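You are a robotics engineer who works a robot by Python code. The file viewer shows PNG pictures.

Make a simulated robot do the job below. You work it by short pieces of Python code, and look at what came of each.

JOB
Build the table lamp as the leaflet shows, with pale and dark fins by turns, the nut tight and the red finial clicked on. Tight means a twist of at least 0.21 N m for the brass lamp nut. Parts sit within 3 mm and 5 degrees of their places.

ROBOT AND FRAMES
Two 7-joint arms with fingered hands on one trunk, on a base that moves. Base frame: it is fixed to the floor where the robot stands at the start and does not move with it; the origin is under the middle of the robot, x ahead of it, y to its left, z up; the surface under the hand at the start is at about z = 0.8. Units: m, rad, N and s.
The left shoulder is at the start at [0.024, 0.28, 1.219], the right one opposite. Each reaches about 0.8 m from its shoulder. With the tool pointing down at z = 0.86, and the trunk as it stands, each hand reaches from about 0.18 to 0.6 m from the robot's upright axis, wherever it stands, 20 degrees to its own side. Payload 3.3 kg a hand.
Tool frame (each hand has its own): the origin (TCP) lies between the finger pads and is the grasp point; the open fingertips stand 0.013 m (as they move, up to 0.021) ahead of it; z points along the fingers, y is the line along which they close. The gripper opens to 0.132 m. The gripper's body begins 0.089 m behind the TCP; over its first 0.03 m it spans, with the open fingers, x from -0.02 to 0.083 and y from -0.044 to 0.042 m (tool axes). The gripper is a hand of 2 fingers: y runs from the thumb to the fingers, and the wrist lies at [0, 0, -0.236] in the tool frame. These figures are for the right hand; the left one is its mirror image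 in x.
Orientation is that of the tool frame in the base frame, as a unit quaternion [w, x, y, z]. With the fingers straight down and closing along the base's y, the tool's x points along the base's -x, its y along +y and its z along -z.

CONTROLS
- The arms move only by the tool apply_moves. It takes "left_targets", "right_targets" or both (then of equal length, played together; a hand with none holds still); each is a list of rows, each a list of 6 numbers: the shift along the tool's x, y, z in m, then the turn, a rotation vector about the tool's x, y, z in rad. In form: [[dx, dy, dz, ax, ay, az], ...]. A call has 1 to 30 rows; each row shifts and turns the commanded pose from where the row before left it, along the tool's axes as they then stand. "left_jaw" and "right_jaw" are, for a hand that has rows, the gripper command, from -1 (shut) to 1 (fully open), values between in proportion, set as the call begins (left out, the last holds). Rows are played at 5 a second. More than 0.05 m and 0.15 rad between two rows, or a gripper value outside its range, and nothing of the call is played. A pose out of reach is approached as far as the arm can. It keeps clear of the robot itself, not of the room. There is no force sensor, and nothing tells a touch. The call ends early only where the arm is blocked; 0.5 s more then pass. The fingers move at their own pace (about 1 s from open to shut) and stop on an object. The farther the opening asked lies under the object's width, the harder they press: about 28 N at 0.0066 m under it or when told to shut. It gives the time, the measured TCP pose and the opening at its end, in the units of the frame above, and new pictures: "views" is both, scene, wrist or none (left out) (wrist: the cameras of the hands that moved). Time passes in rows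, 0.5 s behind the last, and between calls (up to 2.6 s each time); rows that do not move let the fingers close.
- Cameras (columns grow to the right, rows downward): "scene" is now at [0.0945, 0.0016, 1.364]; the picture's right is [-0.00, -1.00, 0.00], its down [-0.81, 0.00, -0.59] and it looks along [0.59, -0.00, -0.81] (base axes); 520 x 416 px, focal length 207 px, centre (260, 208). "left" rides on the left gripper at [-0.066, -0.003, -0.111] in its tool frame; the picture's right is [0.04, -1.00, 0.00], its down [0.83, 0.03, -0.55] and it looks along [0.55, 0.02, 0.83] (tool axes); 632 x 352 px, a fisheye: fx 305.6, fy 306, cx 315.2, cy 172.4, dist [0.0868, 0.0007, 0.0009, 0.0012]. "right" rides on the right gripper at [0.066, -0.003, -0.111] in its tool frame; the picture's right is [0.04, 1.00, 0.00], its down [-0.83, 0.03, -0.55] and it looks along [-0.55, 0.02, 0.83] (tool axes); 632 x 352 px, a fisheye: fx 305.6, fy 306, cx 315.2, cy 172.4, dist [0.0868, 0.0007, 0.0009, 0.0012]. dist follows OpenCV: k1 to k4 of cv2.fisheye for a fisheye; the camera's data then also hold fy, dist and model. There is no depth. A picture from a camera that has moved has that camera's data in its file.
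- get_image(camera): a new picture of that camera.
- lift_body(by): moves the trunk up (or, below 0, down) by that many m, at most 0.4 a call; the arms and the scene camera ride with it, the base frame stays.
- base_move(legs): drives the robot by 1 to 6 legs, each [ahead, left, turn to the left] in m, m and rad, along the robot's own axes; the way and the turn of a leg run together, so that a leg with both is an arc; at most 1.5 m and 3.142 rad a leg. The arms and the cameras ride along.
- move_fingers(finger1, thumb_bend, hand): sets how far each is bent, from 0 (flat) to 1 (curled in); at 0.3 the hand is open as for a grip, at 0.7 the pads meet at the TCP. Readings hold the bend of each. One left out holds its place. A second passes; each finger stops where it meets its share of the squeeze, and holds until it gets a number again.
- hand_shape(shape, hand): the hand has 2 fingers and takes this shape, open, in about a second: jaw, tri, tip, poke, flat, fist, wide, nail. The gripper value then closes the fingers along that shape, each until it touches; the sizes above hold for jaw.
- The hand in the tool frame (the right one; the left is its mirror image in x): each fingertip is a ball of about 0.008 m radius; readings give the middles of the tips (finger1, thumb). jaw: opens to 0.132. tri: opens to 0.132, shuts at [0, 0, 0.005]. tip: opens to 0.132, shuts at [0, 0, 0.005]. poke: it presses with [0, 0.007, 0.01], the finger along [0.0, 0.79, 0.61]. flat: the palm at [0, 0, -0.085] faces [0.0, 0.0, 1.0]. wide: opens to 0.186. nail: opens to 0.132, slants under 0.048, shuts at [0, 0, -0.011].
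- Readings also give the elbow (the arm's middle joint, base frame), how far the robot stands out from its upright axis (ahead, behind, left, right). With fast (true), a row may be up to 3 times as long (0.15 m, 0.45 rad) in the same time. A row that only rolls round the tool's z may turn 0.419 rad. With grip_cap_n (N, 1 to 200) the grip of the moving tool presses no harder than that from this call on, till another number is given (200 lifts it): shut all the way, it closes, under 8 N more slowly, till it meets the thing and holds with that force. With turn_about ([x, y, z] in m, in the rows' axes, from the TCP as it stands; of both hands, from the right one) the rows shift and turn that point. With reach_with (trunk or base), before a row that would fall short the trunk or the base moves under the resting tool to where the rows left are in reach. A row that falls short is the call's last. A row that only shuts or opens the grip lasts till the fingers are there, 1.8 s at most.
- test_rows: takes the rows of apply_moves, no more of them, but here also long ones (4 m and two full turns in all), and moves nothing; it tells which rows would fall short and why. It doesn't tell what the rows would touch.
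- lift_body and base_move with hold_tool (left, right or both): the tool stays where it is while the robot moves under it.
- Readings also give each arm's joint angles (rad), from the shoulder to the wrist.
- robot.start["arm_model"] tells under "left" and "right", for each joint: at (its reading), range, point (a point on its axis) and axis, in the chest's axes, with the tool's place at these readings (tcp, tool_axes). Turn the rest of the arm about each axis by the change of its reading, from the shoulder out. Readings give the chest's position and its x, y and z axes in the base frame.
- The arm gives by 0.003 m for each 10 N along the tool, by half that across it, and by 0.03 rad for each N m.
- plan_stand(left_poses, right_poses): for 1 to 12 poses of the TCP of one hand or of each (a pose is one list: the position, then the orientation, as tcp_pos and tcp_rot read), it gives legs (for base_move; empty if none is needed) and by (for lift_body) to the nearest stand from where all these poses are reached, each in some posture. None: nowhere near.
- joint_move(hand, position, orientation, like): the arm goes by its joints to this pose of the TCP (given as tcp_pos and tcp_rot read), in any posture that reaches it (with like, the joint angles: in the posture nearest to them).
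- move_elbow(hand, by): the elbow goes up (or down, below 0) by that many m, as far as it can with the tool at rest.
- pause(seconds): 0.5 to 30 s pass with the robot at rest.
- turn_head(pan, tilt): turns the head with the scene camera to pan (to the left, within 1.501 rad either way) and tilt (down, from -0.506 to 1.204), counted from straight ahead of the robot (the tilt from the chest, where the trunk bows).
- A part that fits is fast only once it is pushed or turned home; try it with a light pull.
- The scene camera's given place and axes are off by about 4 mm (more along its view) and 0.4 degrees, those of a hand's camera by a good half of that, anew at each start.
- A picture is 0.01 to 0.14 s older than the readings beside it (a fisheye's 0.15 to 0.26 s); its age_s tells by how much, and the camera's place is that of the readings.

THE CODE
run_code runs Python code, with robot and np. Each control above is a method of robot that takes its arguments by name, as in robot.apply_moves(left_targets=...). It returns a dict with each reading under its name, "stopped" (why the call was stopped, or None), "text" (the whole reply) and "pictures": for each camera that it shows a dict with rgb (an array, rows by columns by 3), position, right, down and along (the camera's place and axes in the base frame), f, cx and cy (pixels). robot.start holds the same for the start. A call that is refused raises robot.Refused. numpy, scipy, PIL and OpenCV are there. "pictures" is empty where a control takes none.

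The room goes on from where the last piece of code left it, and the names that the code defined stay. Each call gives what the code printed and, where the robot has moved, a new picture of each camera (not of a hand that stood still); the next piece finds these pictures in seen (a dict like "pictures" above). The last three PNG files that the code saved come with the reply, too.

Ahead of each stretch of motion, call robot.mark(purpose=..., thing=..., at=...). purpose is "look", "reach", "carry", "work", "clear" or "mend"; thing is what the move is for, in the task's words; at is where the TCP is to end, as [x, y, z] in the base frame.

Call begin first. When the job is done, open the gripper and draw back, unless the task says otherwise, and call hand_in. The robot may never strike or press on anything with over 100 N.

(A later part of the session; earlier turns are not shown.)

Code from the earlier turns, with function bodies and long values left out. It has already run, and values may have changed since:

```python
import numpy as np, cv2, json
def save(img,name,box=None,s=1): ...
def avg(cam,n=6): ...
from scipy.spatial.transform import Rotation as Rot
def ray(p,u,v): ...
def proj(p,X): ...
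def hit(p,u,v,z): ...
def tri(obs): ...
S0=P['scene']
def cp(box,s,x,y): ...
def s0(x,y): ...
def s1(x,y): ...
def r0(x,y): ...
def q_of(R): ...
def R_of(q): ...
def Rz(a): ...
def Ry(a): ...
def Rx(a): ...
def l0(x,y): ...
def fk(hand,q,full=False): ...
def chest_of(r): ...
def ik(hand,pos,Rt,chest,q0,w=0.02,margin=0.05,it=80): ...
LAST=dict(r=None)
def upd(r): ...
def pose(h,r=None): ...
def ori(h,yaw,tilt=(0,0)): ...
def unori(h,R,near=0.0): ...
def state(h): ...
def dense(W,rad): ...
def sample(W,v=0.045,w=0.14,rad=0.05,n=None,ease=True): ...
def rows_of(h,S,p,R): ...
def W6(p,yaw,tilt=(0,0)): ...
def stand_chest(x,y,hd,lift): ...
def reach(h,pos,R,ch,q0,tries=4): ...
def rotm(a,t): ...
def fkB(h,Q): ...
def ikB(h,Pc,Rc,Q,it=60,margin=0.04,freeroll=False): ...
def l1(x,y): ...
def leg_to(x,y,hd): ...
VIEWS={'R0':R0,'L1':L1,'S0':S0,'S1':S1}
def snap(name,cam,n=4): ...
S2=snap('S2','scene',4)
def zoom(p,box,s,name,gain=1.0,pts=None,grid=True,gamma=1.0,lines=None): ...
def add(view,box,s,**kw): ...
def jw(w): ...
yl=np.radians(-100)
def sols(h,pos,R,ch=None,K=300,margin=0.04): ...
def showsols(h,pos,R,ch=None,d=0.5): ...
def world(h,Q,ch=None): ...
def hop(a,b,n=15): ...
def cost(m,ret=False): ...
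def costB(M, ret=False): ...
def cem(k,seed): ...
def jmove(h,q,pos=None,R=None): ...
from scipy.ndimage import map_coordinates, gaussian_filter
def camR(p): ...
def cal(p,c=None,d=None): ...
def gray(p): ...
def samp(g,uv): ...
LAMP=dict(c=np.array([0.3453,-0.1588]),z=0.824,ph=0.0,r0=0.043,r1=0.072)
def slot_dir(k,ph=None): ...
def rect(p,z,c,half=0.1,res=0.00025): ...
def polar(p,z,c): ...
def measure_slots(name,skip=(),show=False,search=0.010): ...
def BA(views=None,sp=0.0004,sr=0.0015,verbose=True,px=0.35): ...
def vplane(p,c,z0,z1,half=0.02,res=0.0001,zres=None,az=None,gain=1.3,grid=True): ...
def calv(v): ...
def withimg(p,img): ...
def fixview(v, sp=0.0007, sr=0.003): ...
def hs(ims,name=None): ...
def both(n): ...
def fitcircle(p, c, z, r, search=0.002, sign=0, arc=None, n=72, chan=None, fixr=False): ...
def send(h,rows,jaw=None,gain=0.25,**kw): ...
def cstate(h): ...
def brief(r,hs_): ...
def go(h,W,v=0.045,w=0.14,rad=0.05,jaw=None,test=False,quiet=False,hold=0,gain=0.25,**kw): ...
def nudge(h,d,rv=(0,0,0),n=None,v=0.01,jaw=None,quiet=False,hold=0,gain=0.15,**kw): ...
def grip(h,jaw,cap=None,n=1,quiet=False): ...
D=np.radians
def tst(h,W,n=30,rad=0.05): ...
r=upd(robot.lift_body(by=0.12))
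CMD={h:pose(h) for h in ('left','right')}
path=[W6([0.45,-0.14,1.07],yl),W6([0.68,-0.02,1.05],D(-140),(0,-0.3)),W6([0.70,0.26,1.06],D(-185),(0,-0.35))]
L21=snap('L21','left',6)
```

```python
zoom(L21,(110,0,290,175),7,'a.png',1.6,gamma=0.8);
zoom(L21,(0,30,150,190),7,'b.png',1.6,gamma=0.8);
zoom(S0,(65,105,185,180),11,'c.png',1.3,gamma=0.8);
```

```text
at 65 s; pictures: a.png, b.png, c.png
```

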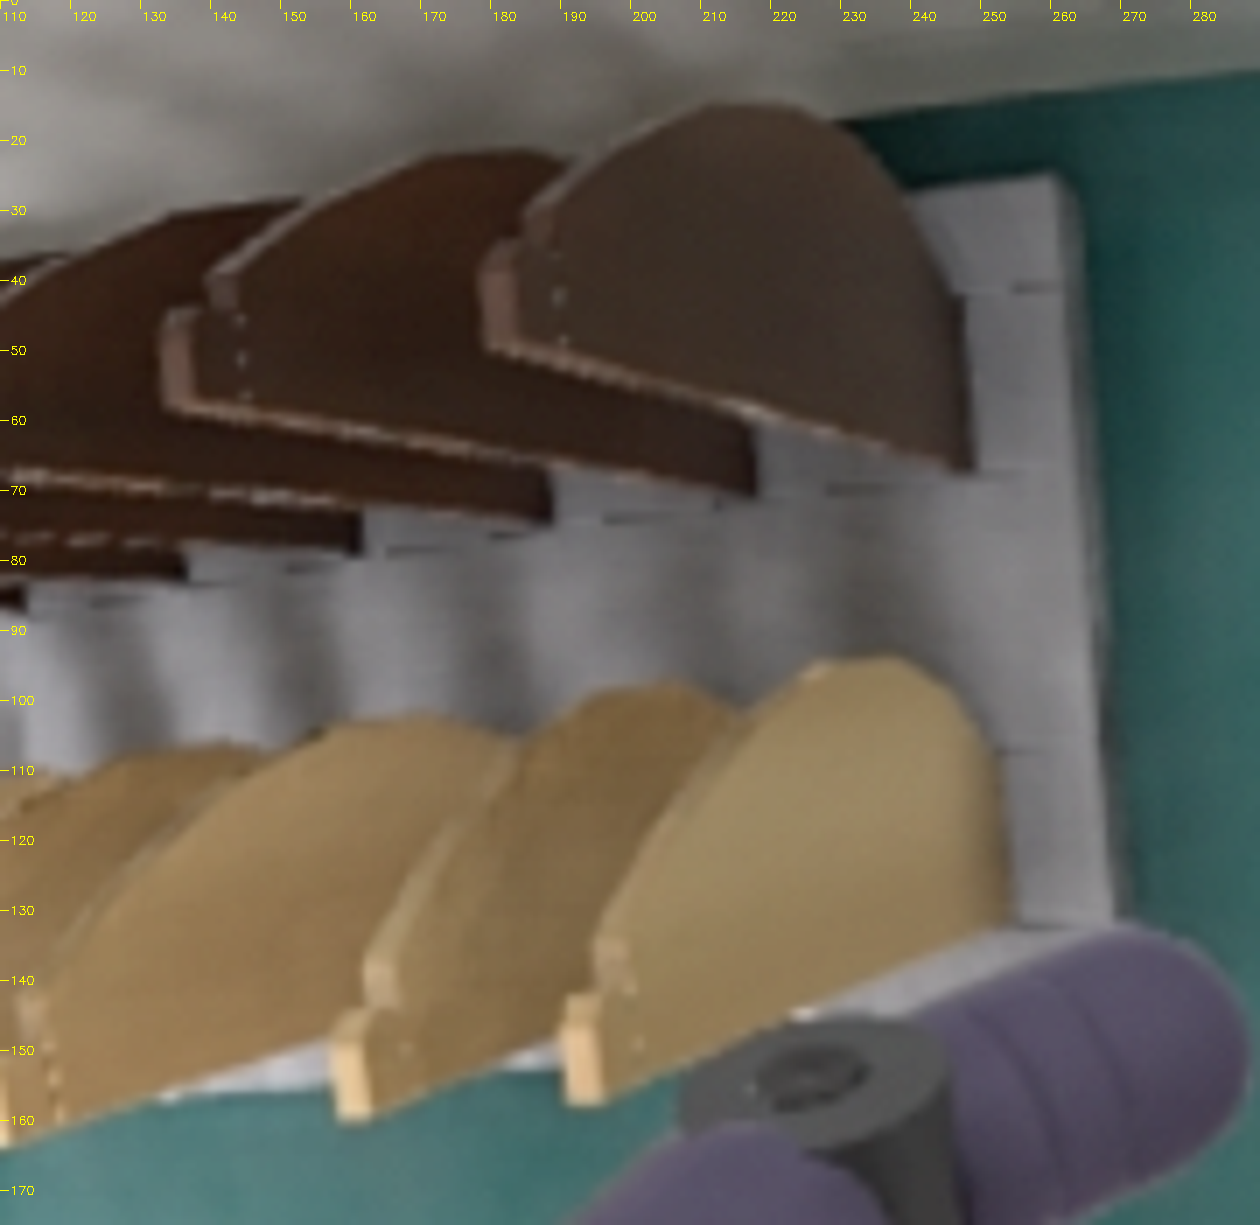

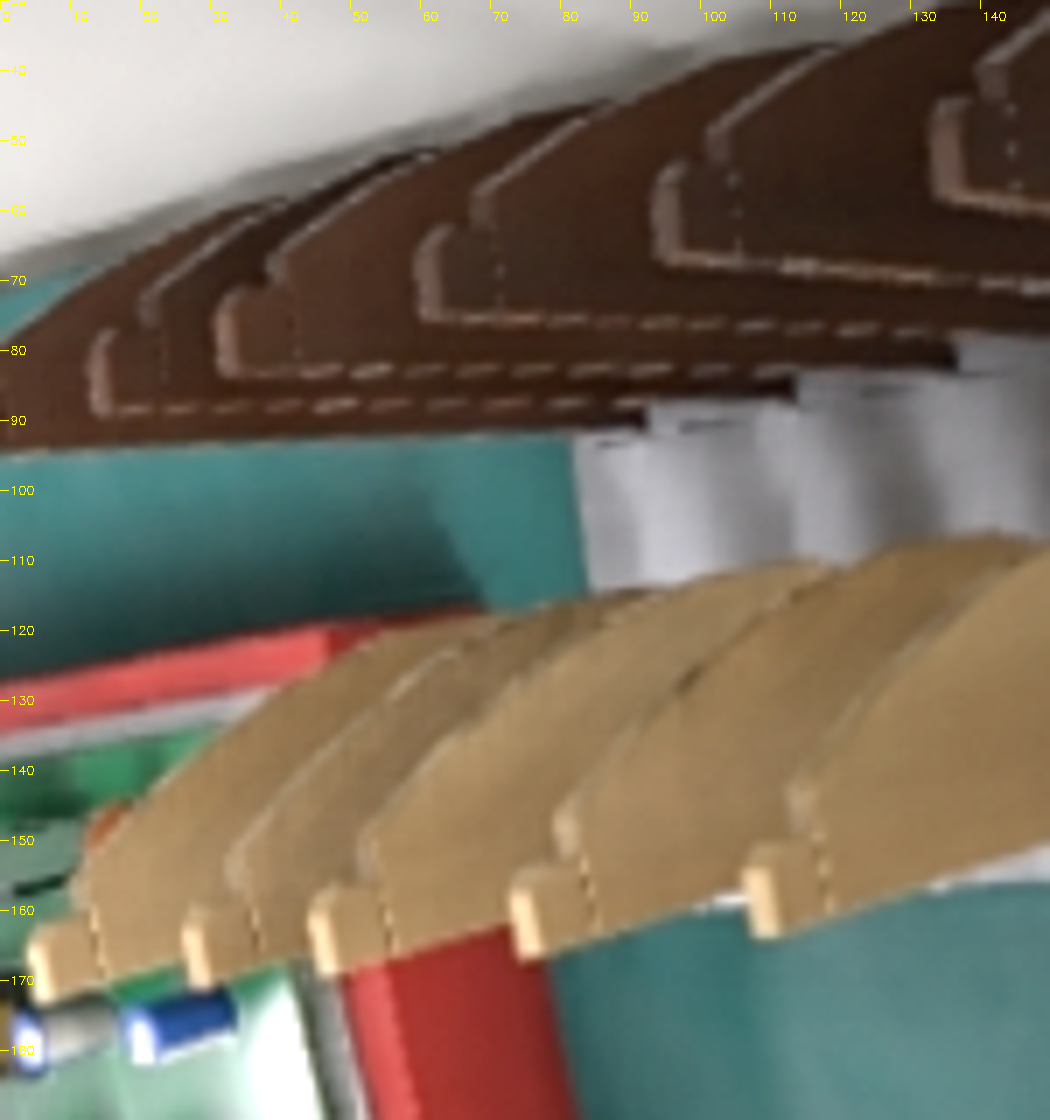

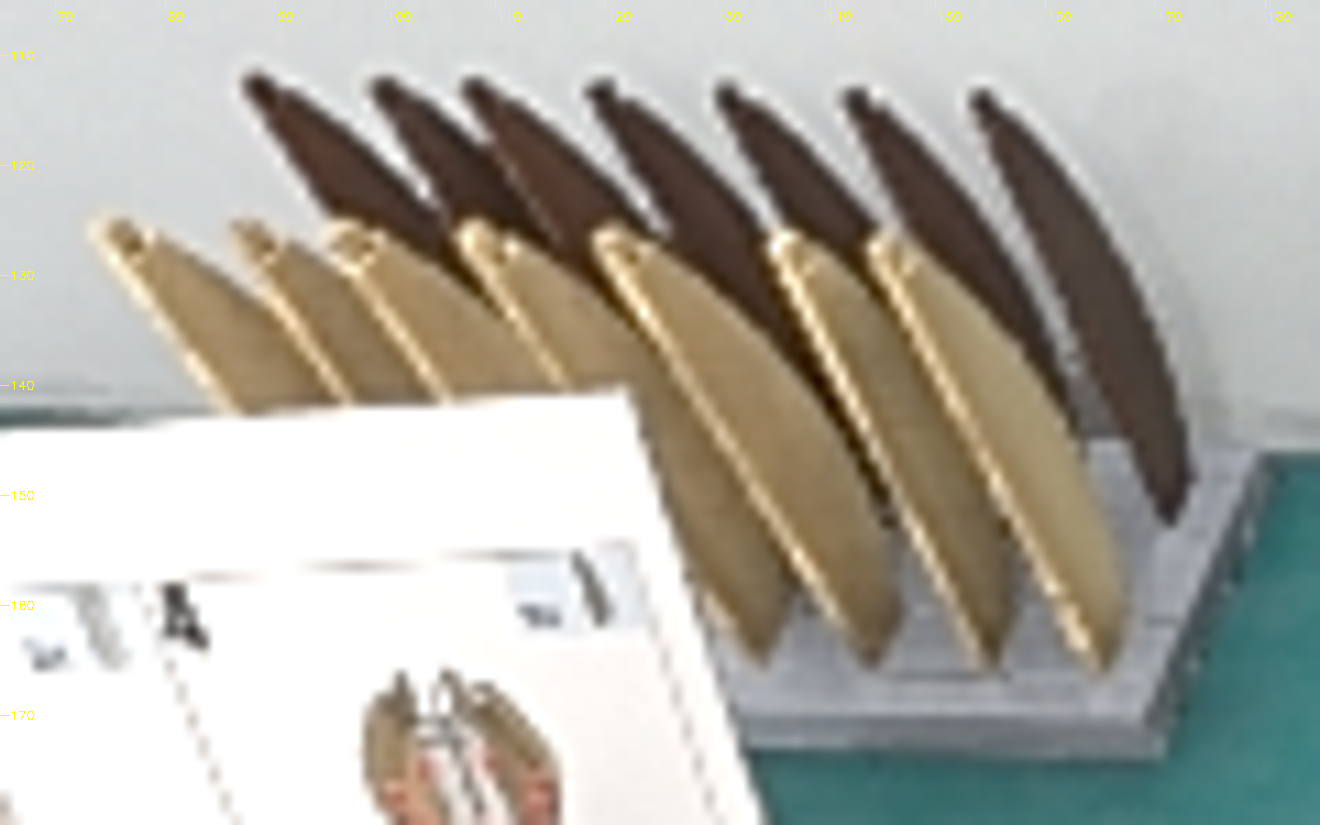

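```python
p21=cal(L21)
A=lambda x,y:(p21,110+x/7,y/7); B=lambda x,y:(p21,x/7,30+y/7); Cc=lambda x,y:(S0,65+x/11-0.8,105+y/11)
tabs={'p1':[A(583,1062),Cc(880,240)],'p2':[A(350,1078),Cc(780,240)],'p3':[B(762,902),Cc(605,238)],'p4':[B(524,925),Cc(472,231)],'p5':[B(322,943),Cc(343,231)],'p6':[B(196,955),Cc(245,230)],'p7':[B(40,972),Cc(105,226)],
'd1':[A(497,303),Cc(980,98)],'d2':[A(177,366),Cc(853,96)],'d3':[B(666,222),Cc(724,94)],'d4':[B(427,280),Cc(598,88)],'d5':[B(226,337),Cc(472,85)],'d6':[B(100,378),Cc(383,85)],
'p1foot':[A(1010,925),Cc(1102,675)],'d1foot':[A(974,471),Cc(1172,527)],'rackBR':[A(1058,176),Cc(1260,447)]}
TAB={}
for k,o in tabs.items():
    X,e=tri(o); TAB[k]=X; print(k,X,e)
print('table back edge',[hit(p21,u/3,v/3,0.8) for u,v in [(720,48),(1000,23),(1400,20),(1880,83),(30,213)]])
print('dark feet',[hit(*o,0.82) for o in [A(974,471),A(755,495),A(552,522),A(360,553),A(186,578),B(798,395),B(645,425)]], hit(*A(964,295),0.82))
print('rack',[hit(*o,0.82) for o in [A(1058,176),A(1113,922),B(578,436)]])
print('cap',hit(p21,1456/3,243/3,0.826),hit(p21,1432/3,242/3,0.812))
```

```text
p1 [0.6968 0.3628 0.9804] [array([-6.6,  3. ]), array([2. , 0.5])]
p2 [0.6986 0.3932 0.9787] [array([-6.3,  2.7]), array([2. , 0.6])]
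p3 [0.7012 0.4466 0.9772] [array([-5.4,  2. ]), array([1.8, 0.8])]
p4 [0.7036 0.4868 0.9779] [array([-4.6,  1.5]), array([1.6, 0.8])]
p5 [0.7061 0.5276 0.9768] [array([-3.3,  1. ]), array([1.2, 0.7])]
p6 [0.7078 0.5578 0.9761] [array([-3. ,  0.9]), array([1.1, 0.7])]
p7 [0.7099 0.6001 0.9758] [array([-3. ,  0.8]), array([1.2, 0.8])]
d1 [0.7786 0.3597 0.978 ] [array([-6.3,  2.7]), array([1.7, 0.3])]
d2 [0.7817 0.4015 0.9762] [array([-5.7,  2.1]), array([1.6, 0.5])]
d3 [0.7845 0.4441 0.9748] [array([-5. ,  1.5]), array([1.5, 0.7])]
d4 [0.7875 0.4853 0.9749] [array([-4.4,  1.1]), array([1.3, 0.7])]
d5 [0.7901 0.5269 0.9744] [array([-3.8,  0.8]), array([1.2, 0.8])]
d6 [0.7915 0.5567 0.9738] [array([-3.1,  0.6]), array([1. , 0.7])]
p1foot [0.6917 0.3559 0.819 ] [array([-4.5,  2.3]), array([ 1.8, -0. ])]
d1foot [0.772  0.3516 0.8184] [array([-4.9,  2.6]), array([ 1.8, -0.1])]
rackBR [0.821  0.3305 0.8174] [array([-5.1,  2.9]), array([ 1.8, -0.3])]
table back edge [array([0.8451, 0.3533, 0.8   ]), array([0.8375, 0.2339, 0.8   ]), array([0.8287, 0.0597, 0.8   ]), array([ 0.8099, -0.2318,  0.8   ]), array([0.8693, 0.7963, 0.8   ])]
dark feet [array([0.7739, 0.3445, 0.82  ]), array([0.7764, 0.385 , 0.82  ]), array([0.7786, 0.4248, 0.82  ]), array([0.7804, 0.4652, 0.82  ]), array([0.7832, 0.5046, 0.82  ]), array([0.7857, 0.5434, 0.82  ]), array([0.7879, 0.5844, 0.82  ])] [0.8048 0.3423 0.82  ]
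rack [array([0.8228, 0.3233, 0.82  ]), array([0.6921, 0.3307, 0.82  ]), array([0.7895, 0.6035, 0.82  ])]
cap [0.7293 0.0559 0.826 ] [0.7304 0.06   0.812 ]
at 65 s; pictures: none, as the robot has not moved
```

```python
add('L21',(0,0),3,nut=(1835,567),washer=(1845,463),b1=(1726,645),b3=(1705,325),cap=(1456,243))
add('L14',(150,0),4,nut=(232,264),washer=(455,248),finial=(329,38),b1=(27,68),b2=(288,535),b4=(873,312))
print(measure_slots('L21',search=0.016))
BA(views=['L2','L3','L4','L5','L7','L12','L13','L14','L18','L20','L21','R2','R0','R7'],sp=0.0008,sr=0.003)
p21=calv('L21')
def finplane(p,o,ex,ez,x0=-0.02,x1=0.07,z0=-0.02,z1=0.19,res=0.0002,gain=1.8,outline=None):
    xs=np.arange(x0,x1,res); zs=np.arange(z1,z0,-res)
    X=o+xs[None,:,None]*ex+zs[:,None,None]*ez; uv=proj(p,X.reshape(-1,3)).reshape(len(zs),len(xs),2)
    im=np.stack([map_coordinates(p['rgb'][...,i].astype(float),[uv[...,1]-0.5,uv[...,0]-0.5],order=3,mode='constant') for i in range(3)],-1)
    im=np.ascontiguousarray(np.clip((np.clip(im,0,255)/255)**0.8*255*gain,0,255).astype(np.uint8))
    for z in np.arange(np.ceil(z0*100)/100,z1,0.01):
        y=int((z1-z)/res); im[y,::5]=(255,255,0); cv2.putText(im,'%d'%round(z*1e3),(2,y-2),0,0.35,(255,255,0),1)
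    for x in np.arange(np.ceil(x0*100)/100,x1,0.01): im[::5,int((x-x0)/res)]=(0,255,255)
    if outline is not None: cv2.polylines(im,[np.round(np.c_[(outline[:,0]-x0)/res,(z1-outline[:,1])/res]).astype(np.int32)],True,(255,0,0),1)
    return im
A=lambda x,y:(p21,110+x/7,y/7); B=lambda x,y:(p21,x/7,30+y/7)
feet=np.array([hit(*o,0.818) for o in [A(974,471),A(755,495),A(552,522),A(360,553),A(186,578),B(798,395),B(645,425)]]); print(feet)
ey=(feet[-1]-feet[0]); ey/=np.linalg.norm(ey); ex=np.array([ey[1],-ey[0],0]); print('rack angle',np.degrees(np.arctan2(ex[1],ex[0])))
ims=[]
for foot,top in ((feet[0],A(515,345)),(hit(*A(1010,925),0.818),A(600,1103))):
    # top inner corner lies in the plane through the foot normal to ex, at fixed height
    T=hit(*top,0.976); ez=(T-foot); print(T,foot,ez@ex,ez@ey); ez-=ex*(ez@ex); ez/=np.linalg.norm(ez)
    ims.append(finplane(p21,foot,ex,ez))
hs(ims,'a.png');
```

```text
(array([ 0.343 , -0.1621,  0.8236]), [2, 3, 4, 5, 6, 10])
calL [ 0.5599  0.8035 -1.0647 -0.7093 -3.7764 -1.667 ] +- [0.8123 1.0286 1.4472 1.769  1.856  1.7369]
calR [ 1.9305  0.7079  2.506   1.5048 -2.2952 -0.4203]
lamp [ 0.3452 -0.1577  0.8253  0.1555  0.057 ] 8.911902736534035 +- [0.8736 0.921  1.7956 1.8947 0.1171]
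L2 0.24 [ 0.3  0.2  0.   1.5 -1.1 -1.5]
L3 0.14 [ 0.4 -0.2  0.4 -1.4  6.7  3.8]
L4 0.18 [ 0.3 -0.1 -0.3  0.1 -0.4  1. ]
L5 0.2 [ 0.   0.3 -2.6 -0.7  0.7 -0.9]
L7 0.21 [ 0.1 -0.5  0.3  2.5  0.5  0.1]
L12 0.23 [-0.5  0.3 -0.5 -0.3 -1.8 -1. ]
L13 0.21 [-0.3  0.4 -0.  -1.3 -0.1 -2. ]
L14 0.24 [ 0.1 -0.1  0.9 -0.3  0.6  0.3]
L18 0.18 [-0.3 -0.   0.3 -0.4 -1.7  1. ]
L20 0.03 [-0.2 -0.1 -0.1  0.9 -0.9 -0.3]
L21 0.39 [ 0.1 -0.   0.3 -0.9 -2.5 -1.1]
R2 0.2 [0.4 0.6 0.2 0.4 0.4 0.9]
R0 0.25 [ 0.2 -0.4  0.1 -0.4  0.5 -0.5]
R7 0.22 [-0.3 -0.1 -0.   0.9 -2.3 -0.6]
rodtop [ 0.3457 -0.1581  1.03  ]
rodfoot [ 0.3448 -0.1578  0.834 ]
ledtop [ 0.6567 -0.1273  0.9612]
nut [ 0.5595 -0.1791  0.8211]
finial [ 0.6005 -0.1356  0.8241]
washer [ 0.6107 -0.1916  0.8083]
tubetop [ 0.6626 -0.1962  0.9674]
b1 [ 0.5189 -0.1186  0.8068]
b2 [ 0.5408 -0.2569  0.8071]
b3 [ 0.6864 -0.0918  0.8049]
cap [0.7287 0.0574 0.8235]
b4 [ 0.7084 -0.2294  0.81  ]
[[0.7735 0.3475 0.818 ]
 [0.776  0.3883 0.818 ]
 [0.7782 0.4284 0.818 ]
 [0.78   0.4692 0.818 ]
 [0.7829 0.5089 0.818 ]
 [0.7853 0.548  0.818 ]
 [0.7876 0.5895 0.818 ]]
rack angle -3.320384149571795
[0.7746 0.3559 0.976 ] [0.7735 0.3475 0.818 ] 0.0006430403336998343 0.008421358803299767
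Traceback (most recent call last):
  File "code50", line 24, in <module>
    ims.append(finplane(p21,foot,ex,ez))
               ~~~~~~~~^^^^^^^^^^^^^^^^
  File "code50", line 13, in finplane
    y=int((z1-z)/res); im[y,::5]=(255,255,0); cv2.putText(im,'%d'%round(z*1e3),(2,y-2),0,0.35,(255,255,0),1)
                       ~~^^^^^^^
IndexError: index 1050 is out of bounds for axis 0 with size 1050
at 65 s; pictures: none, as the robot has not moved
```

```python
def finplane(p,o,ex,ez,x0=-0.02,x1=0.07,z0=-0.02,z1=0.19,res=0.0002,gain=1.8,outline=None):
    xs=np.arange(x0,x1,res); zs=np.arange(z1,z0,-res)
    X=o+xs[None,:,None]*ex+zs[:,None,None]*ez; uv=proj(p,X.reshape(-1,3)).reshape(len(zs),len(xs),2)
    im=np.stack([map_coordinates(p['rgb'][...,i].astype(float),[uv[...,1]-0.5,uv[...,0]-0.5],order=3,mode='constant') for i in range(3)],-1)
    im=np.ascontiguousarray(np.clip((np.clip(im,0,255)/255)**0.8*255*gain,0,255).astype(np.uint8))
    for z in np.arange(np.ceil(z0*100)/100,z1,0.01):
        y=min(int((z1-z)/res),len(zs)-1); im[y,::5]=(255,255,0); cv2.putText(im,'%d'%round(z*1e3),(2,y-2),0,0.35,(255,255,0),1)
    for x in np.arange(np.ceil(x0*100)/100,x1-1e-6,0.01): im[::5,min(int((x-x0)/res),len(xs)-1)]=(0,255,255)
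    if outline is not None: cv2.polylines(im,[np.round(np.c_[(outline[:,0]-x0)/res,(z1-outline[:,1])/res]).astype(np.int32)],True,(255,0,0),1)
    return im
ims=[]
for foot,top in ((feet[0],A(515,345)),(hit(*A(1010,925),0.818),A(600,1103))):
    T=hit(*top,0.976); ez=(T-foot); print(T,foot,ez@ex,ez@ey); ez-=ex*(ez@ex); ez/=np.linalg.norm(ez)
    ims.append(finplane(p21,foot,ex,ez))
ims.append(finplane(S0,feet[0]+[0,0.012,0],ex,np.array([0,0.05,1.0])/np.hypot(1,0.05),gain=1.2))
hs(ims,'a.png');
print('table back edge',[hit(p21,u/3,v/3,0.8) for u,v in [(720,48),(1000,23),(1400,20),(1880,83),(30,213)]])
zoom(L21,(200,0,632,60),4,'b.png',1.5);
zoom(S0,(140,125,400,260),6,'c.png',1.0);
```

```text
[0.7746 0.3559 0.976 ] [0.7735 0.3475 0.818 ] 0.0006430403336998343 0.008421358803299767
[0.6924 0.3599 0.976 ] [0.6929 0.3524 0.818 ] -0.000938352248018205 0.007455989888235414
table back edge [array([0.8444, 0.3558, 0.8   ]), array([0.8369, 0.2364, 0.8   ]), array([0.8279, 0.0624, 0.8   ]), array([ 0.8092, -0.2276,  0.8   ]), array([0.8689, 0.8011, 0.8   ])]
at 65 s; pictures: a.png, b.png, c.png
```

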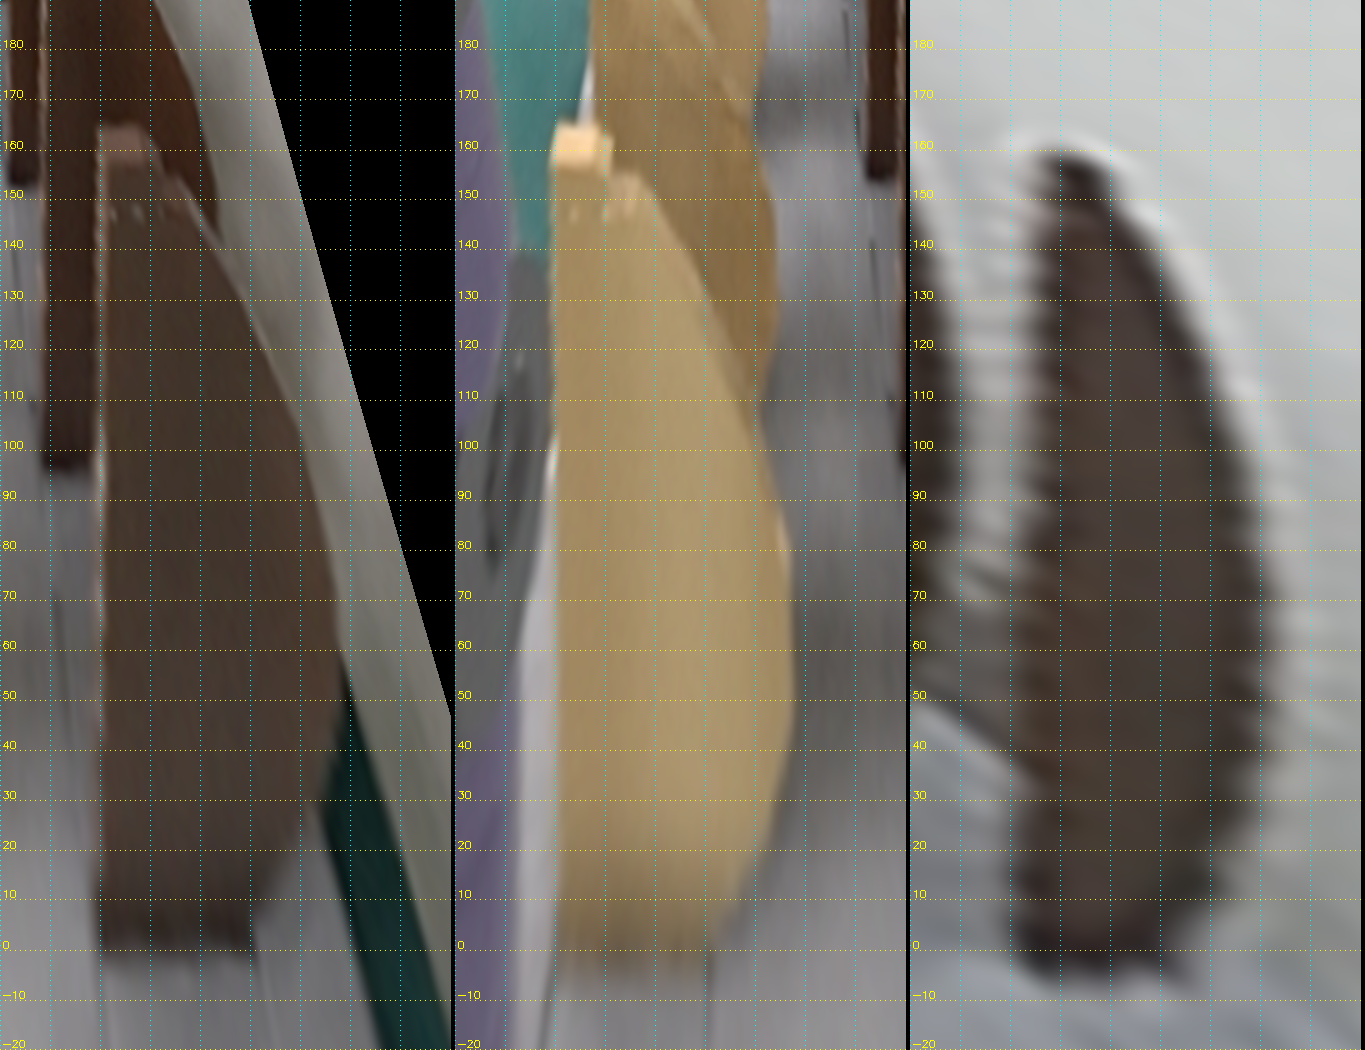

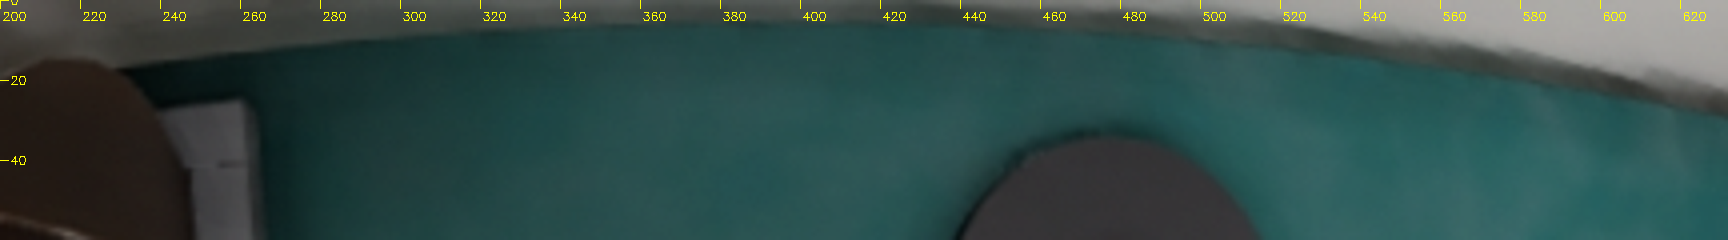

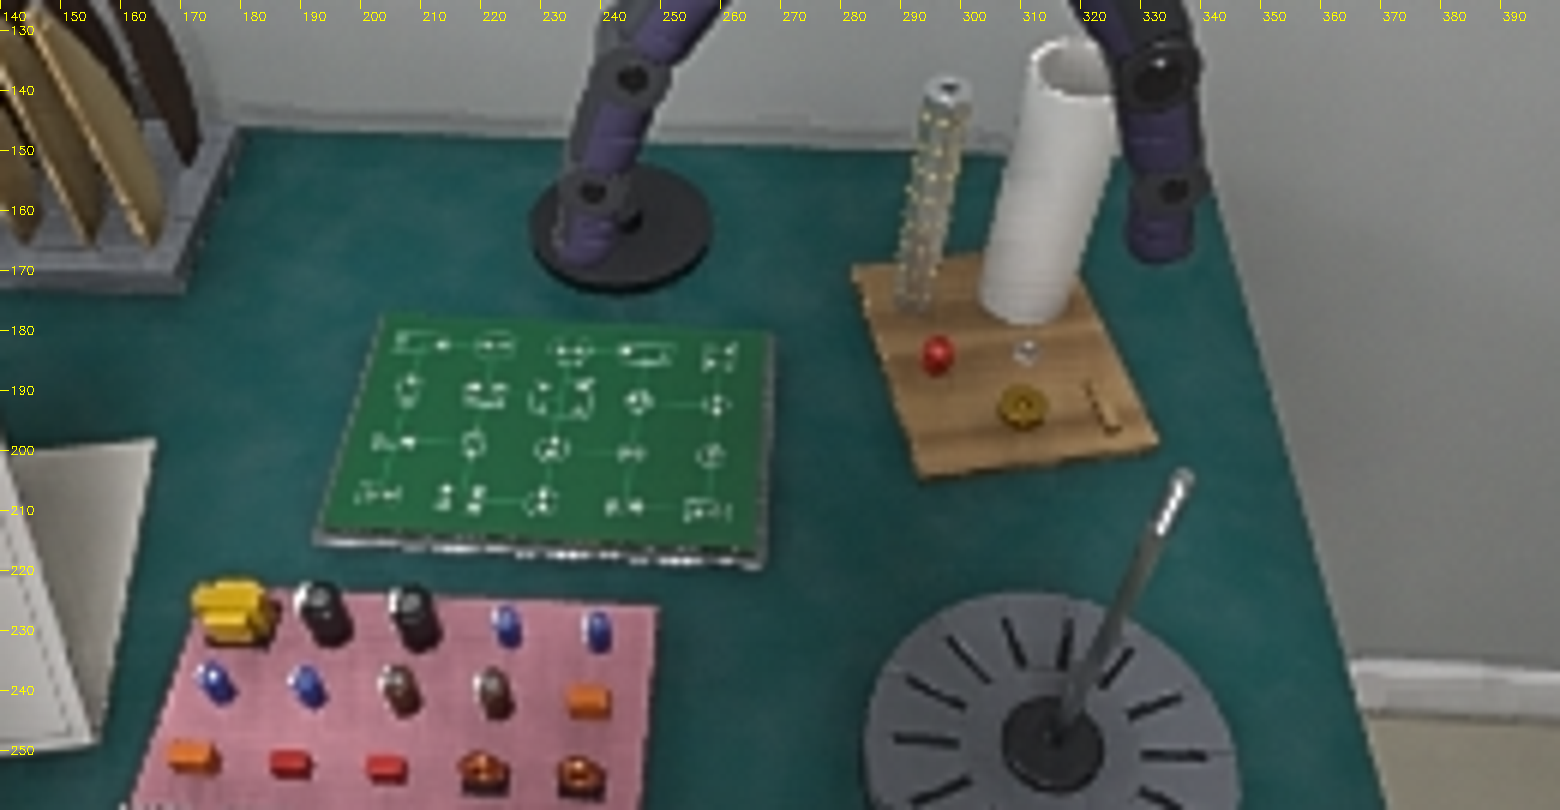

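```python
# camera in the tool frame (nominal mount averaged over views, plus calibration)
def mount(cam):
    ps=[];Rs=[]
    for v,p in VIEWS.items():
        if p.get('cam')==cam and 'tcp' in p:
            t,R=p['tcp']; ps.append(R.T@(np.array(p['position'])-t)); Rs.append(R.T@camR(p))
    Rm=Rot.from_matrix(Rs).mean().as_matrix(); p=dict([v for v in VIEWS.values() if v.get('cam')==cam][0]); p['position']=np.mean(ps,0); p['right'],p['down'],p['along']=Rm.T
    return p,np.std(ps,0)
MT0,sd=mount('left'); MT=cal(MT0); print(MT0['position'],sd,MT['position'],MT['along'])
def hitx(p,u,v,x):
    o,d=ray(p,u,v); return o+d*(x-o[0])/d[0]
for nm,(u,v) in dict(dL=(680,461),dLo=(622,470),dR=(1181,457),dRo=(1248,465),mL=(508,612),mLo=(433,635),mR=(1412,588),mRo=(1497,620)).items(): print(nm,hitx(MT,u/3,v/3,-0.0115))
for nm,(u,v) in dict(tipL_in=(865,450),tipR_in=(1029,440),baseLo=(405,1000),baseRo=(1512,1000),baseLi=(650,1000),baseRi=(1242,1000)).items(): print(nm,hitx(MT,u/3,v/3,-0.0))
zoom(VIEWS['L7'],(400,90,500,260),6,'a.png',1.4); zoom(VIEWS['R2'],(330,120,450,260),7,'b.png',1.0); zoom(VIEWS['L6'],(130,110,500,260),5,'c.png',2,gamma=0.8);
```

```text
[-0.0662 -0.0029 -0.1118] [0.0009 0.0007 0.0009] [-0.0661 -0.0034 -0.1132] [0.5534 0.0266 0.8325]
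dL [-0.0115  0.0323 -0.0165]
dLo [-0.0115  0.0396 -0.0181]
dR [-0.0115 -0.0288 -0.0197]
dRo [-0.0115 -0.0365 -0.022 ]
mL [-0.0115  0.0436 -0.0458]
mLo [-0.0115  0.0508 -0.0494]
mR [-0.0115 -0.047  -0.0463]
mRo [-0.0115 -0.0539 -0.0519]
tipL_in [0.     0.0118 0.0049]
tipR_in [ 0.     -0.0126  0.0062]
baseLo [ 0.      0.0438 -0.0825]
baseRo [ 0.     -0.0448 -0.0841]
baseLi [ 0.      0.0225 -0.0803]
baseRi [ 0.    -0.023 -0.081]
at 65 s; pictures: a.png, b.png, c.png
```

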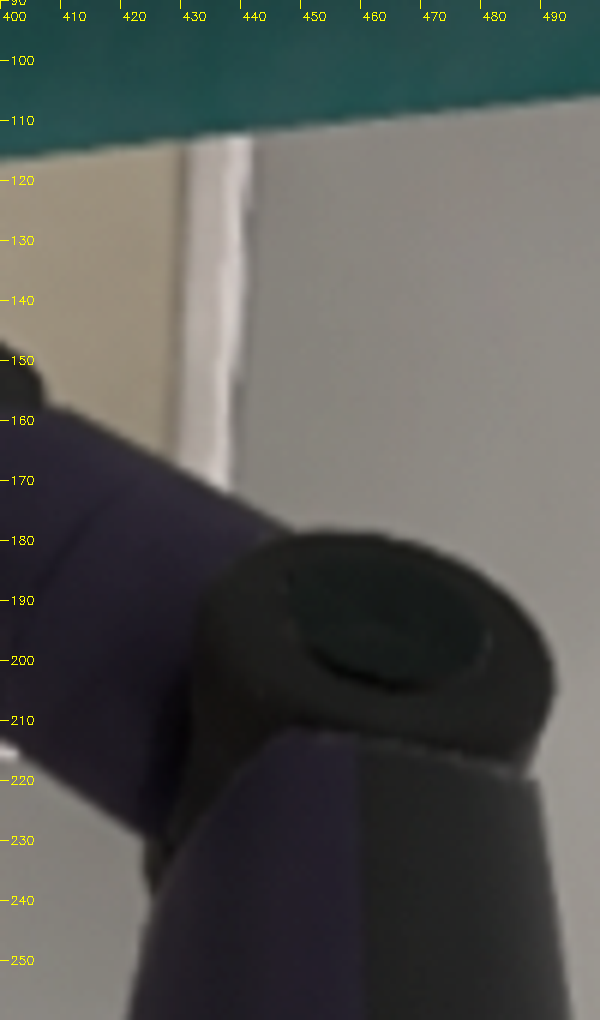

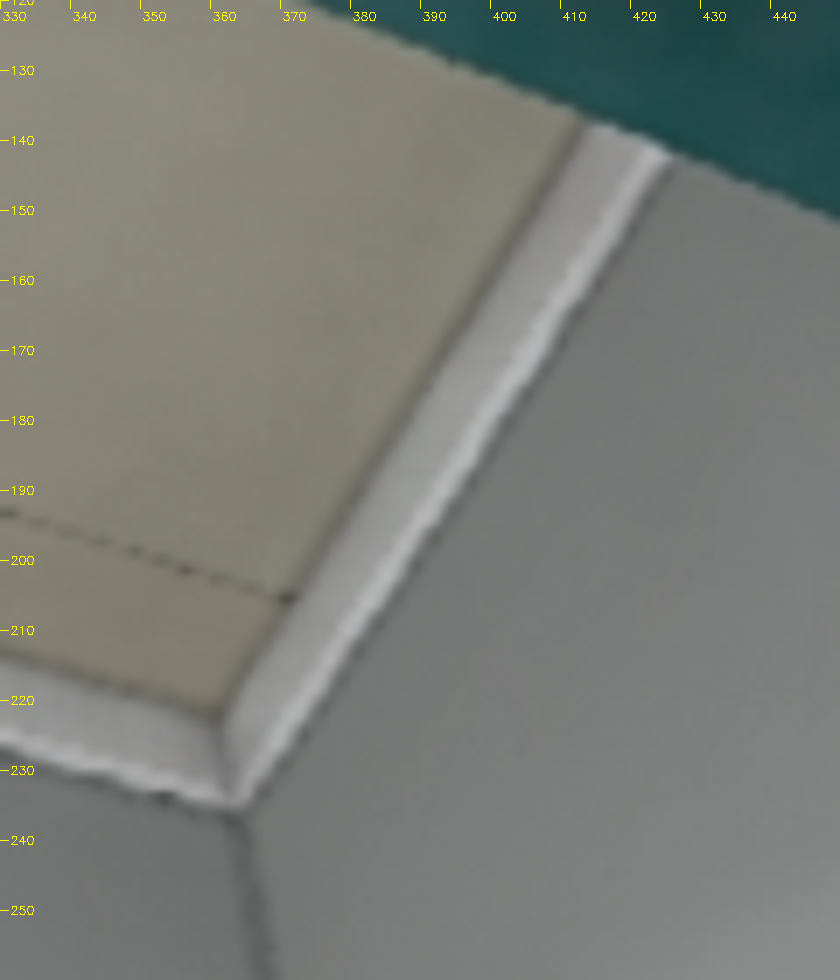

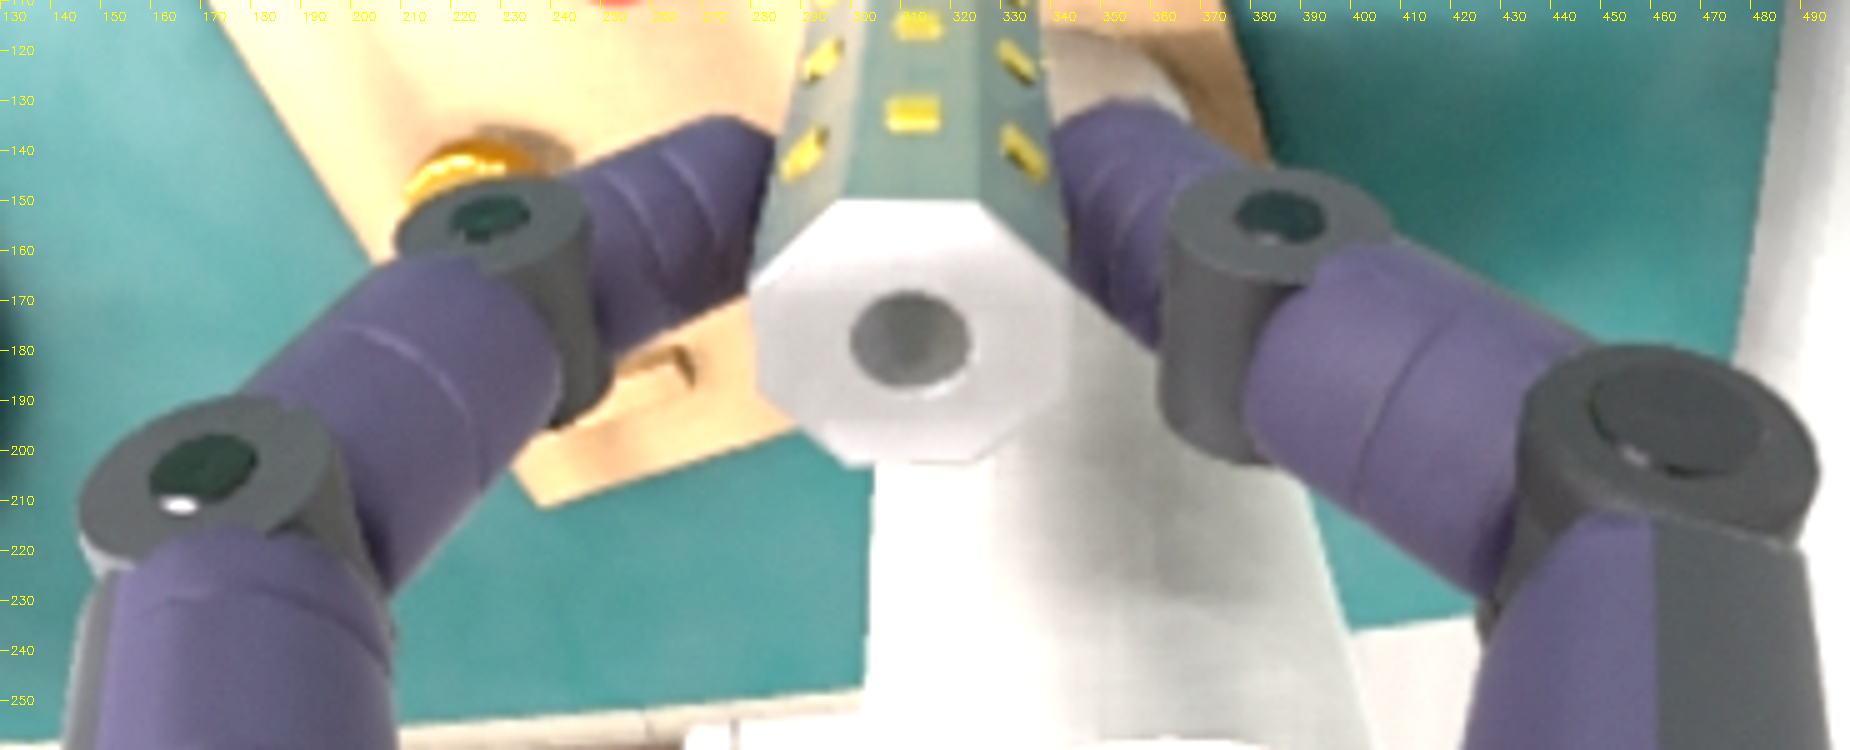

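```python
pr2=calv('R2'); pl7=calv('L7')
e0=np.array([0.8092,-0.2276,0]); 
for nm,o in (('R2a',(pr2,330+588/7,120+122/7)),('R2b',(pr2,330+222/7,120+718/7)),('L7a',(pl7,400+187/6,90+150/6)),('L7b',(pl7,400+175/6,90+440/6))):
    X=hit(*o,0); print(nm,X,'beyond table edge',(X-e0)@ex)
# top back edge of the skirting, from both views: find height at which they agree
for z in (0.06,0.08,0.10,0.12):
    print(z,[round(float((hit(*o,z)-e0)@ex),4) for o in ((pr2,330+672/7,120+157/7),(pr2,330+246/7,120+806/7),(pl7,400+252/6,90+140/6),(pl7,400+233/6,90+480/6))])
print('wall corner',tri([(pr2,330+238/7,120+812/7),(S2,370.5,236)]))
print('dark edge from table edge',(feet[0]-e0)@ex,(feet[-1]-e0)@ex)
zoom(VIEWS['R19'],(500,0,632,200),6,'a.png',1.0); zoom(seen['scene'] if False else S2,(130,170,330,270),7,'b.png');
```

```text
R2a [ 0.7848 -0.6184  0.    ] beyond table edge -0.0017064911768844954
R2b [ 0.7495 -1.2318  0.    ] beyond table edge -0.0014641733550453822
L7a [ 0.7764 -0.7236  0.    ] beyond table edge -0.004026414166420863
L7b [ 0.7603 -0.9925  0.    ] beyond table edge -0.0044904630345248
0.06 [0.0384, 0.0324, 0.0265, 0.0278]
0.08 [0.0269, 0.0209, 0.0187, 0.02]
0.1 [0.0153, 0.0095, 0.0108, 0.0121]
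0.12 [0.0038, -0.002, 0.003, 0.0043]
wall corner (array([ 0.7872, -1.2982,  0.0299]), [array([-0.3, -1.2]), array([ 0.3, -0.8])])
dark edge from table edge -0.06893556925448456 -0.06893556925448456
at 65 s; pictures: a.png, b.png
```

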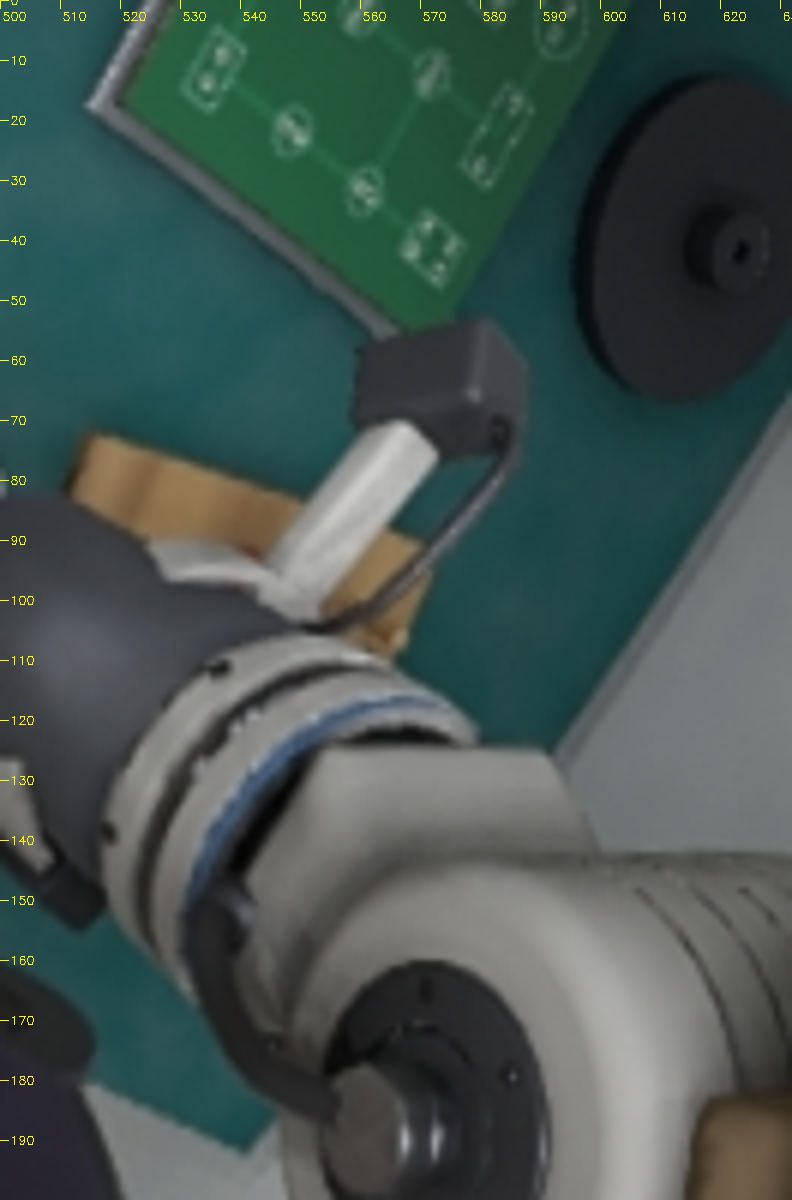

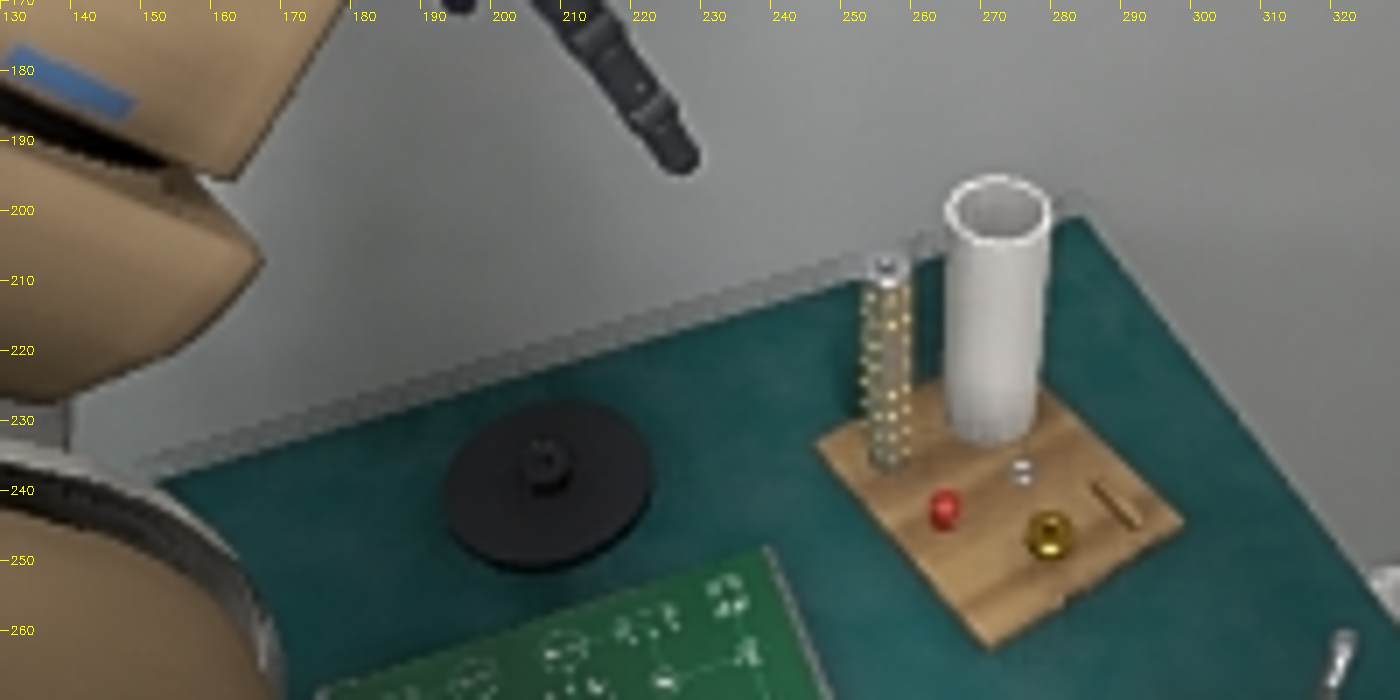

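```python
TH=0.30; PSI=float(np.arctan2(ex[1],ex[0]))
def fin_tool(phi,lean=0.0):
    # tool orientation for a fin whose outward direction has azimuth phi; lean about the outward axis
    er=np.array([np.cos(phi),np.sin(phi),0]); et=np.array([-er[1],er[0],0])
    return Rot.from_rotvec(er*lean).as_matrix()@Rot.from_rotvec(-et*TH).as_matrix()@ori('left',phi-np.pi)
def W_of(p,R,near): y,t=unori('left',R,near); return np.r_[p,y,t]
print(W_of([0,0,0],fin_tool(PSI),-np.pi))
PHI=[LAMP['ph']+k*2*np.pi/14 for k in range(-6,8)]; print(np.degrees(PHI))
c0,Cm=chest_of(LAST['r'])
targets={'p7':([0.718,0.60,0.963],fin_tool(PSI)),'d7':([0.80,0.592,0.963],fin_tool(PSI)),'d1':([0.786,0.355,0.963],fin_tool(PSI))}
for k,phi in zip(range(-6,8),PHI): targets['s%d'%k]=(np.r_[LAMP['c'],0.971]+0.054*np.array([np.cos(phi),np.sin(phi),0]),fin_tool(phi))
for dx,dy,dz in [(0,0,0),(0.01,0.06,0),(0.01,0.06,-0.03),(0.01,0.08,-0.03),(0.01,0.10,-0.03)]:
    ch=(c0+[dx,dy,dz],Cm); out=[]
    for k,(p,R) in targets.items():
        Q,pts=sols('left',p,R,ch,K=80); m=(Q[:,2]<-1.0)&(Q[:,4]<-0.5) if len(Q) else []
        out.append('%s:%s'%(k,'%.2f/%.1f'%(Q[m,3].max(),np.median(Q[m,6])) if np.any(m) else 'X'))
    print(dx,dy,dz,' '.join(out))
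```

```text
[ 0.      0.      0.     -3.1995 -0.0174 -0.2995]
[-145.3738 -119.6595  -93.9452  -68.231   -42.5167  -16.8024    8.9119   34.6262   60.3405   86.0548  111.769   137.4833  163.1976  188.9119]
0 0 0 p7:0.48/2.9 d7:X d1:1.38/0.2 s-6:1.49/2.7 s-5:1.56/-2.8 s-4:1.56/-2.4 s-3:1.55/-1.6 s-2:1.51/-1.6 s-1:1.45/-0.9 s0:1.40/-0.4 s1:1.36/-0.1 s2:1.35/0.3 s3:1.33/0.7 s4:1.33/1.0 s5:1.43/1.5 s6:1.46/1.9 s7:1.50/2.2
0.01 0.06 0 p7:X d7:X d1:1.51/-2.7 s-6:1.05/2.6 s-5:1.22/-2.7 s-4:1.20/-2.8 s-3:1.20/-1.9 s-2:1.14/-1.6 s-1:1.05/-1.2 s0:0.94/-0.6 s1:0.84/-0.3 s2:0.79/-0.0 s3:0.84/0.5 s4:0.94/0.9 s5:0.98/1.1 s6:0.97/1.6 s7:1.12/2.1
0.01 0.06 -0.03 p7:X d7:0.61/2.9 d1:1.62/-2.7 s-6:1.22/2.6 s-5:1.31/0.1 s-4:1.33/-2.4 s-3:1.30/-2.0 s-2:1.25/-1.4 s-1:1.17/-1.1 s0:1.08/-0.7 s1:1.01/-0.2 s2:0.97/0.2 s3:1.01/0.6 s4:1.08/0.9 s5:1.16/1.5 s6:1.19/1.8 s7:1.24/2.3
0.01 0.08 -0.03 p7:X d7:0.90/-3.0 d1:1.63/-2.6 s-6:1.09/2.7 s-5:1.19/2.8 s-4:1.16/-3.0 s-3:1.13/-2.0 s-2:1.10/-1.8 s-1:0.99/-1.1 s0:0.87/-0.7 s1:0.72/-0.5 s2:0.56/0.0 s3:0.68/0.5 s4:0.86/0.8 s5:0.99/1.3 s6:1.04/1.7 s7:1.10/2.1
0.01 0.1 -0.03 p7:X d7:1.00/2.3 d1:1.65/-2.6 s-6:0.88/2.7 s-5:0.98/2.7 s-4:1.06/-2.5 s-3:1.01/-2.1 s-2:0.91/-1.7 s-1:0.75/-1.1 s0:X s1:X s2:X s3:X s4:X s5:0.74/1.4 s6:0.79/1.8 s7:0.95/2.0
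at 65 s; pictures: none, as the robot has not moved
```

```python
Y0=PSI-np.pi
def Wfin(p,phi,lean=0.0,yaw=None): return W_of(p,fin_tool(phi,lean),phi-np.pi if yaw is None else yaw)
def slotp(phi,z,r=0.054): return np.r_[LAMP['c']+r*np.array([np.cos(phi),np.sin(phi)]),z]
def trip(g,phi,off):
    g=np.array(g); o=np.r_[off,0,0,0]
    a=Wfin(g+[0,0,0.03],PSI); b=Wfin(g,PSI); c_=Wfin([g[0]-0.005,0.27,1.0],PSI)
    mid=Wfin([0.66,0.03,1.03],PSI); e=Wfin(slotp(phi,1.2),phi); mid[3]=0.75*mid[3]+0.25*e[3]
    return [w-o for w in (a,b,a,c_,mid,e,Wfin(slotp(phi,0.971),phi))]
for off in ([0.01,0.06,-0.03],[0.01,0.08,-0.03],[0.01,0.08,-0.05],[0.02,0.09,-0.04]):
    print(off)
    for nm,phi in (('p7',PHI[6]),('d7',PHI[7]),('d1',PHI[0]),('d1',PHI[13]),('d1',PHI[8]),('d1',PHI[3])):
        print('  ',nm,round(np.degrees(phi)),tst('left',trip(targets[nm][0],phi,off),rad=0.02))
```

```text
[0.01, 0.06, -0.03]
   p7 9 OK
   d7 35 OK
   d1 -145 OK
   d1 189 OK
   d1 60 OK
   d1 -68 OK
[0.01, 0.08, -0.03]
   p7 9 OK
   d7 35 OK
   d1 -145 OK
   d1 189 OK
   d1 60 OK
   d1 -68 OK
[0.01, 0.08, -0.05]
   p7 9 OK
   d7 35 OK
   d1 -145 OK
   d1 189 OK
   d1 60 OK
   d1 -68 OK
[0.02, 0.09, -0.04]
   p7 9 OK
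   d7 35 OK
   d1 -145 OK
   d1 189 OK
   d1 60 OK
   d1 -68 OK
at 65 s; pictures: scene
```

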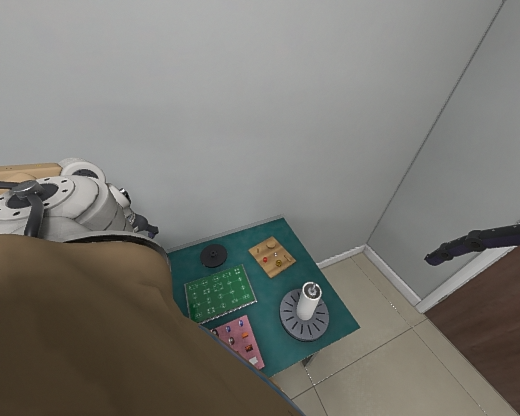

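```python
robot.mark(purpose="reach", thing="pale fin", at=[0.709,0.332,1.034])
x,y,hd=LAST['r']['robot x, y, heading']
r=upd(robot.base_move(legs=[leg_to(x+0.01,y+0.07,hd)])); print(r['robot x, y, heading'],r['stopped'])
r=upd(robot.lift_body(by=-0.03)); CMD={h:pose(h) for h in ('left','right')}; brief(r,['left','right']); print(r['chest position'])
L22=snap('L22','left',6)
azo=D(-14); eo=np.array([np.cos(azo),np.sin(azo),0])
WOBS=W6(np.r_[LAMP['c'],0.955]-0.155*eo,azo,(0.52*eo[1],-0.52*eo[0]))
print(WOBS,cstate('right')); go('right',[WOBS],test=True)
zoom(L22,(60,0,400,200),5,'a.png',1.5,gamma=0.8);
```

```text
[0.0859, 0.2267, -1.297] None
left t 68.2 state [ 0.7098  0.3299  1.0351 -3.2228  0.004  -0.3482] err [-1.1  1.7  3.9  2.2  1.8  4.4] w 0.0228 q [0.585, 2.107, -1.707, 2.194, -0.36, -0.449, -1.974] stop None
right t 68.2 state [ 0.1359 -0.1137  1.3345 -1.3026  0.0008  0.0044] err [0. 0. 0. 0. 0. 0.] w 0.1319 q [2.391, -0.093, -1.806, 1.367, -1.459, 0.859, 1.407] stop None
[0.0899, 0.2268, 1.4056]
[ 0.1948 -0.1202  0.955  -0.2443 -0.1258 -0.5046] [ 0.1359 -0.1137  1.3345 -1.3026  0.0008  0.0044]
10 rows every row is in reach
at 68 s; pictures: scene, right, left, a.png
```

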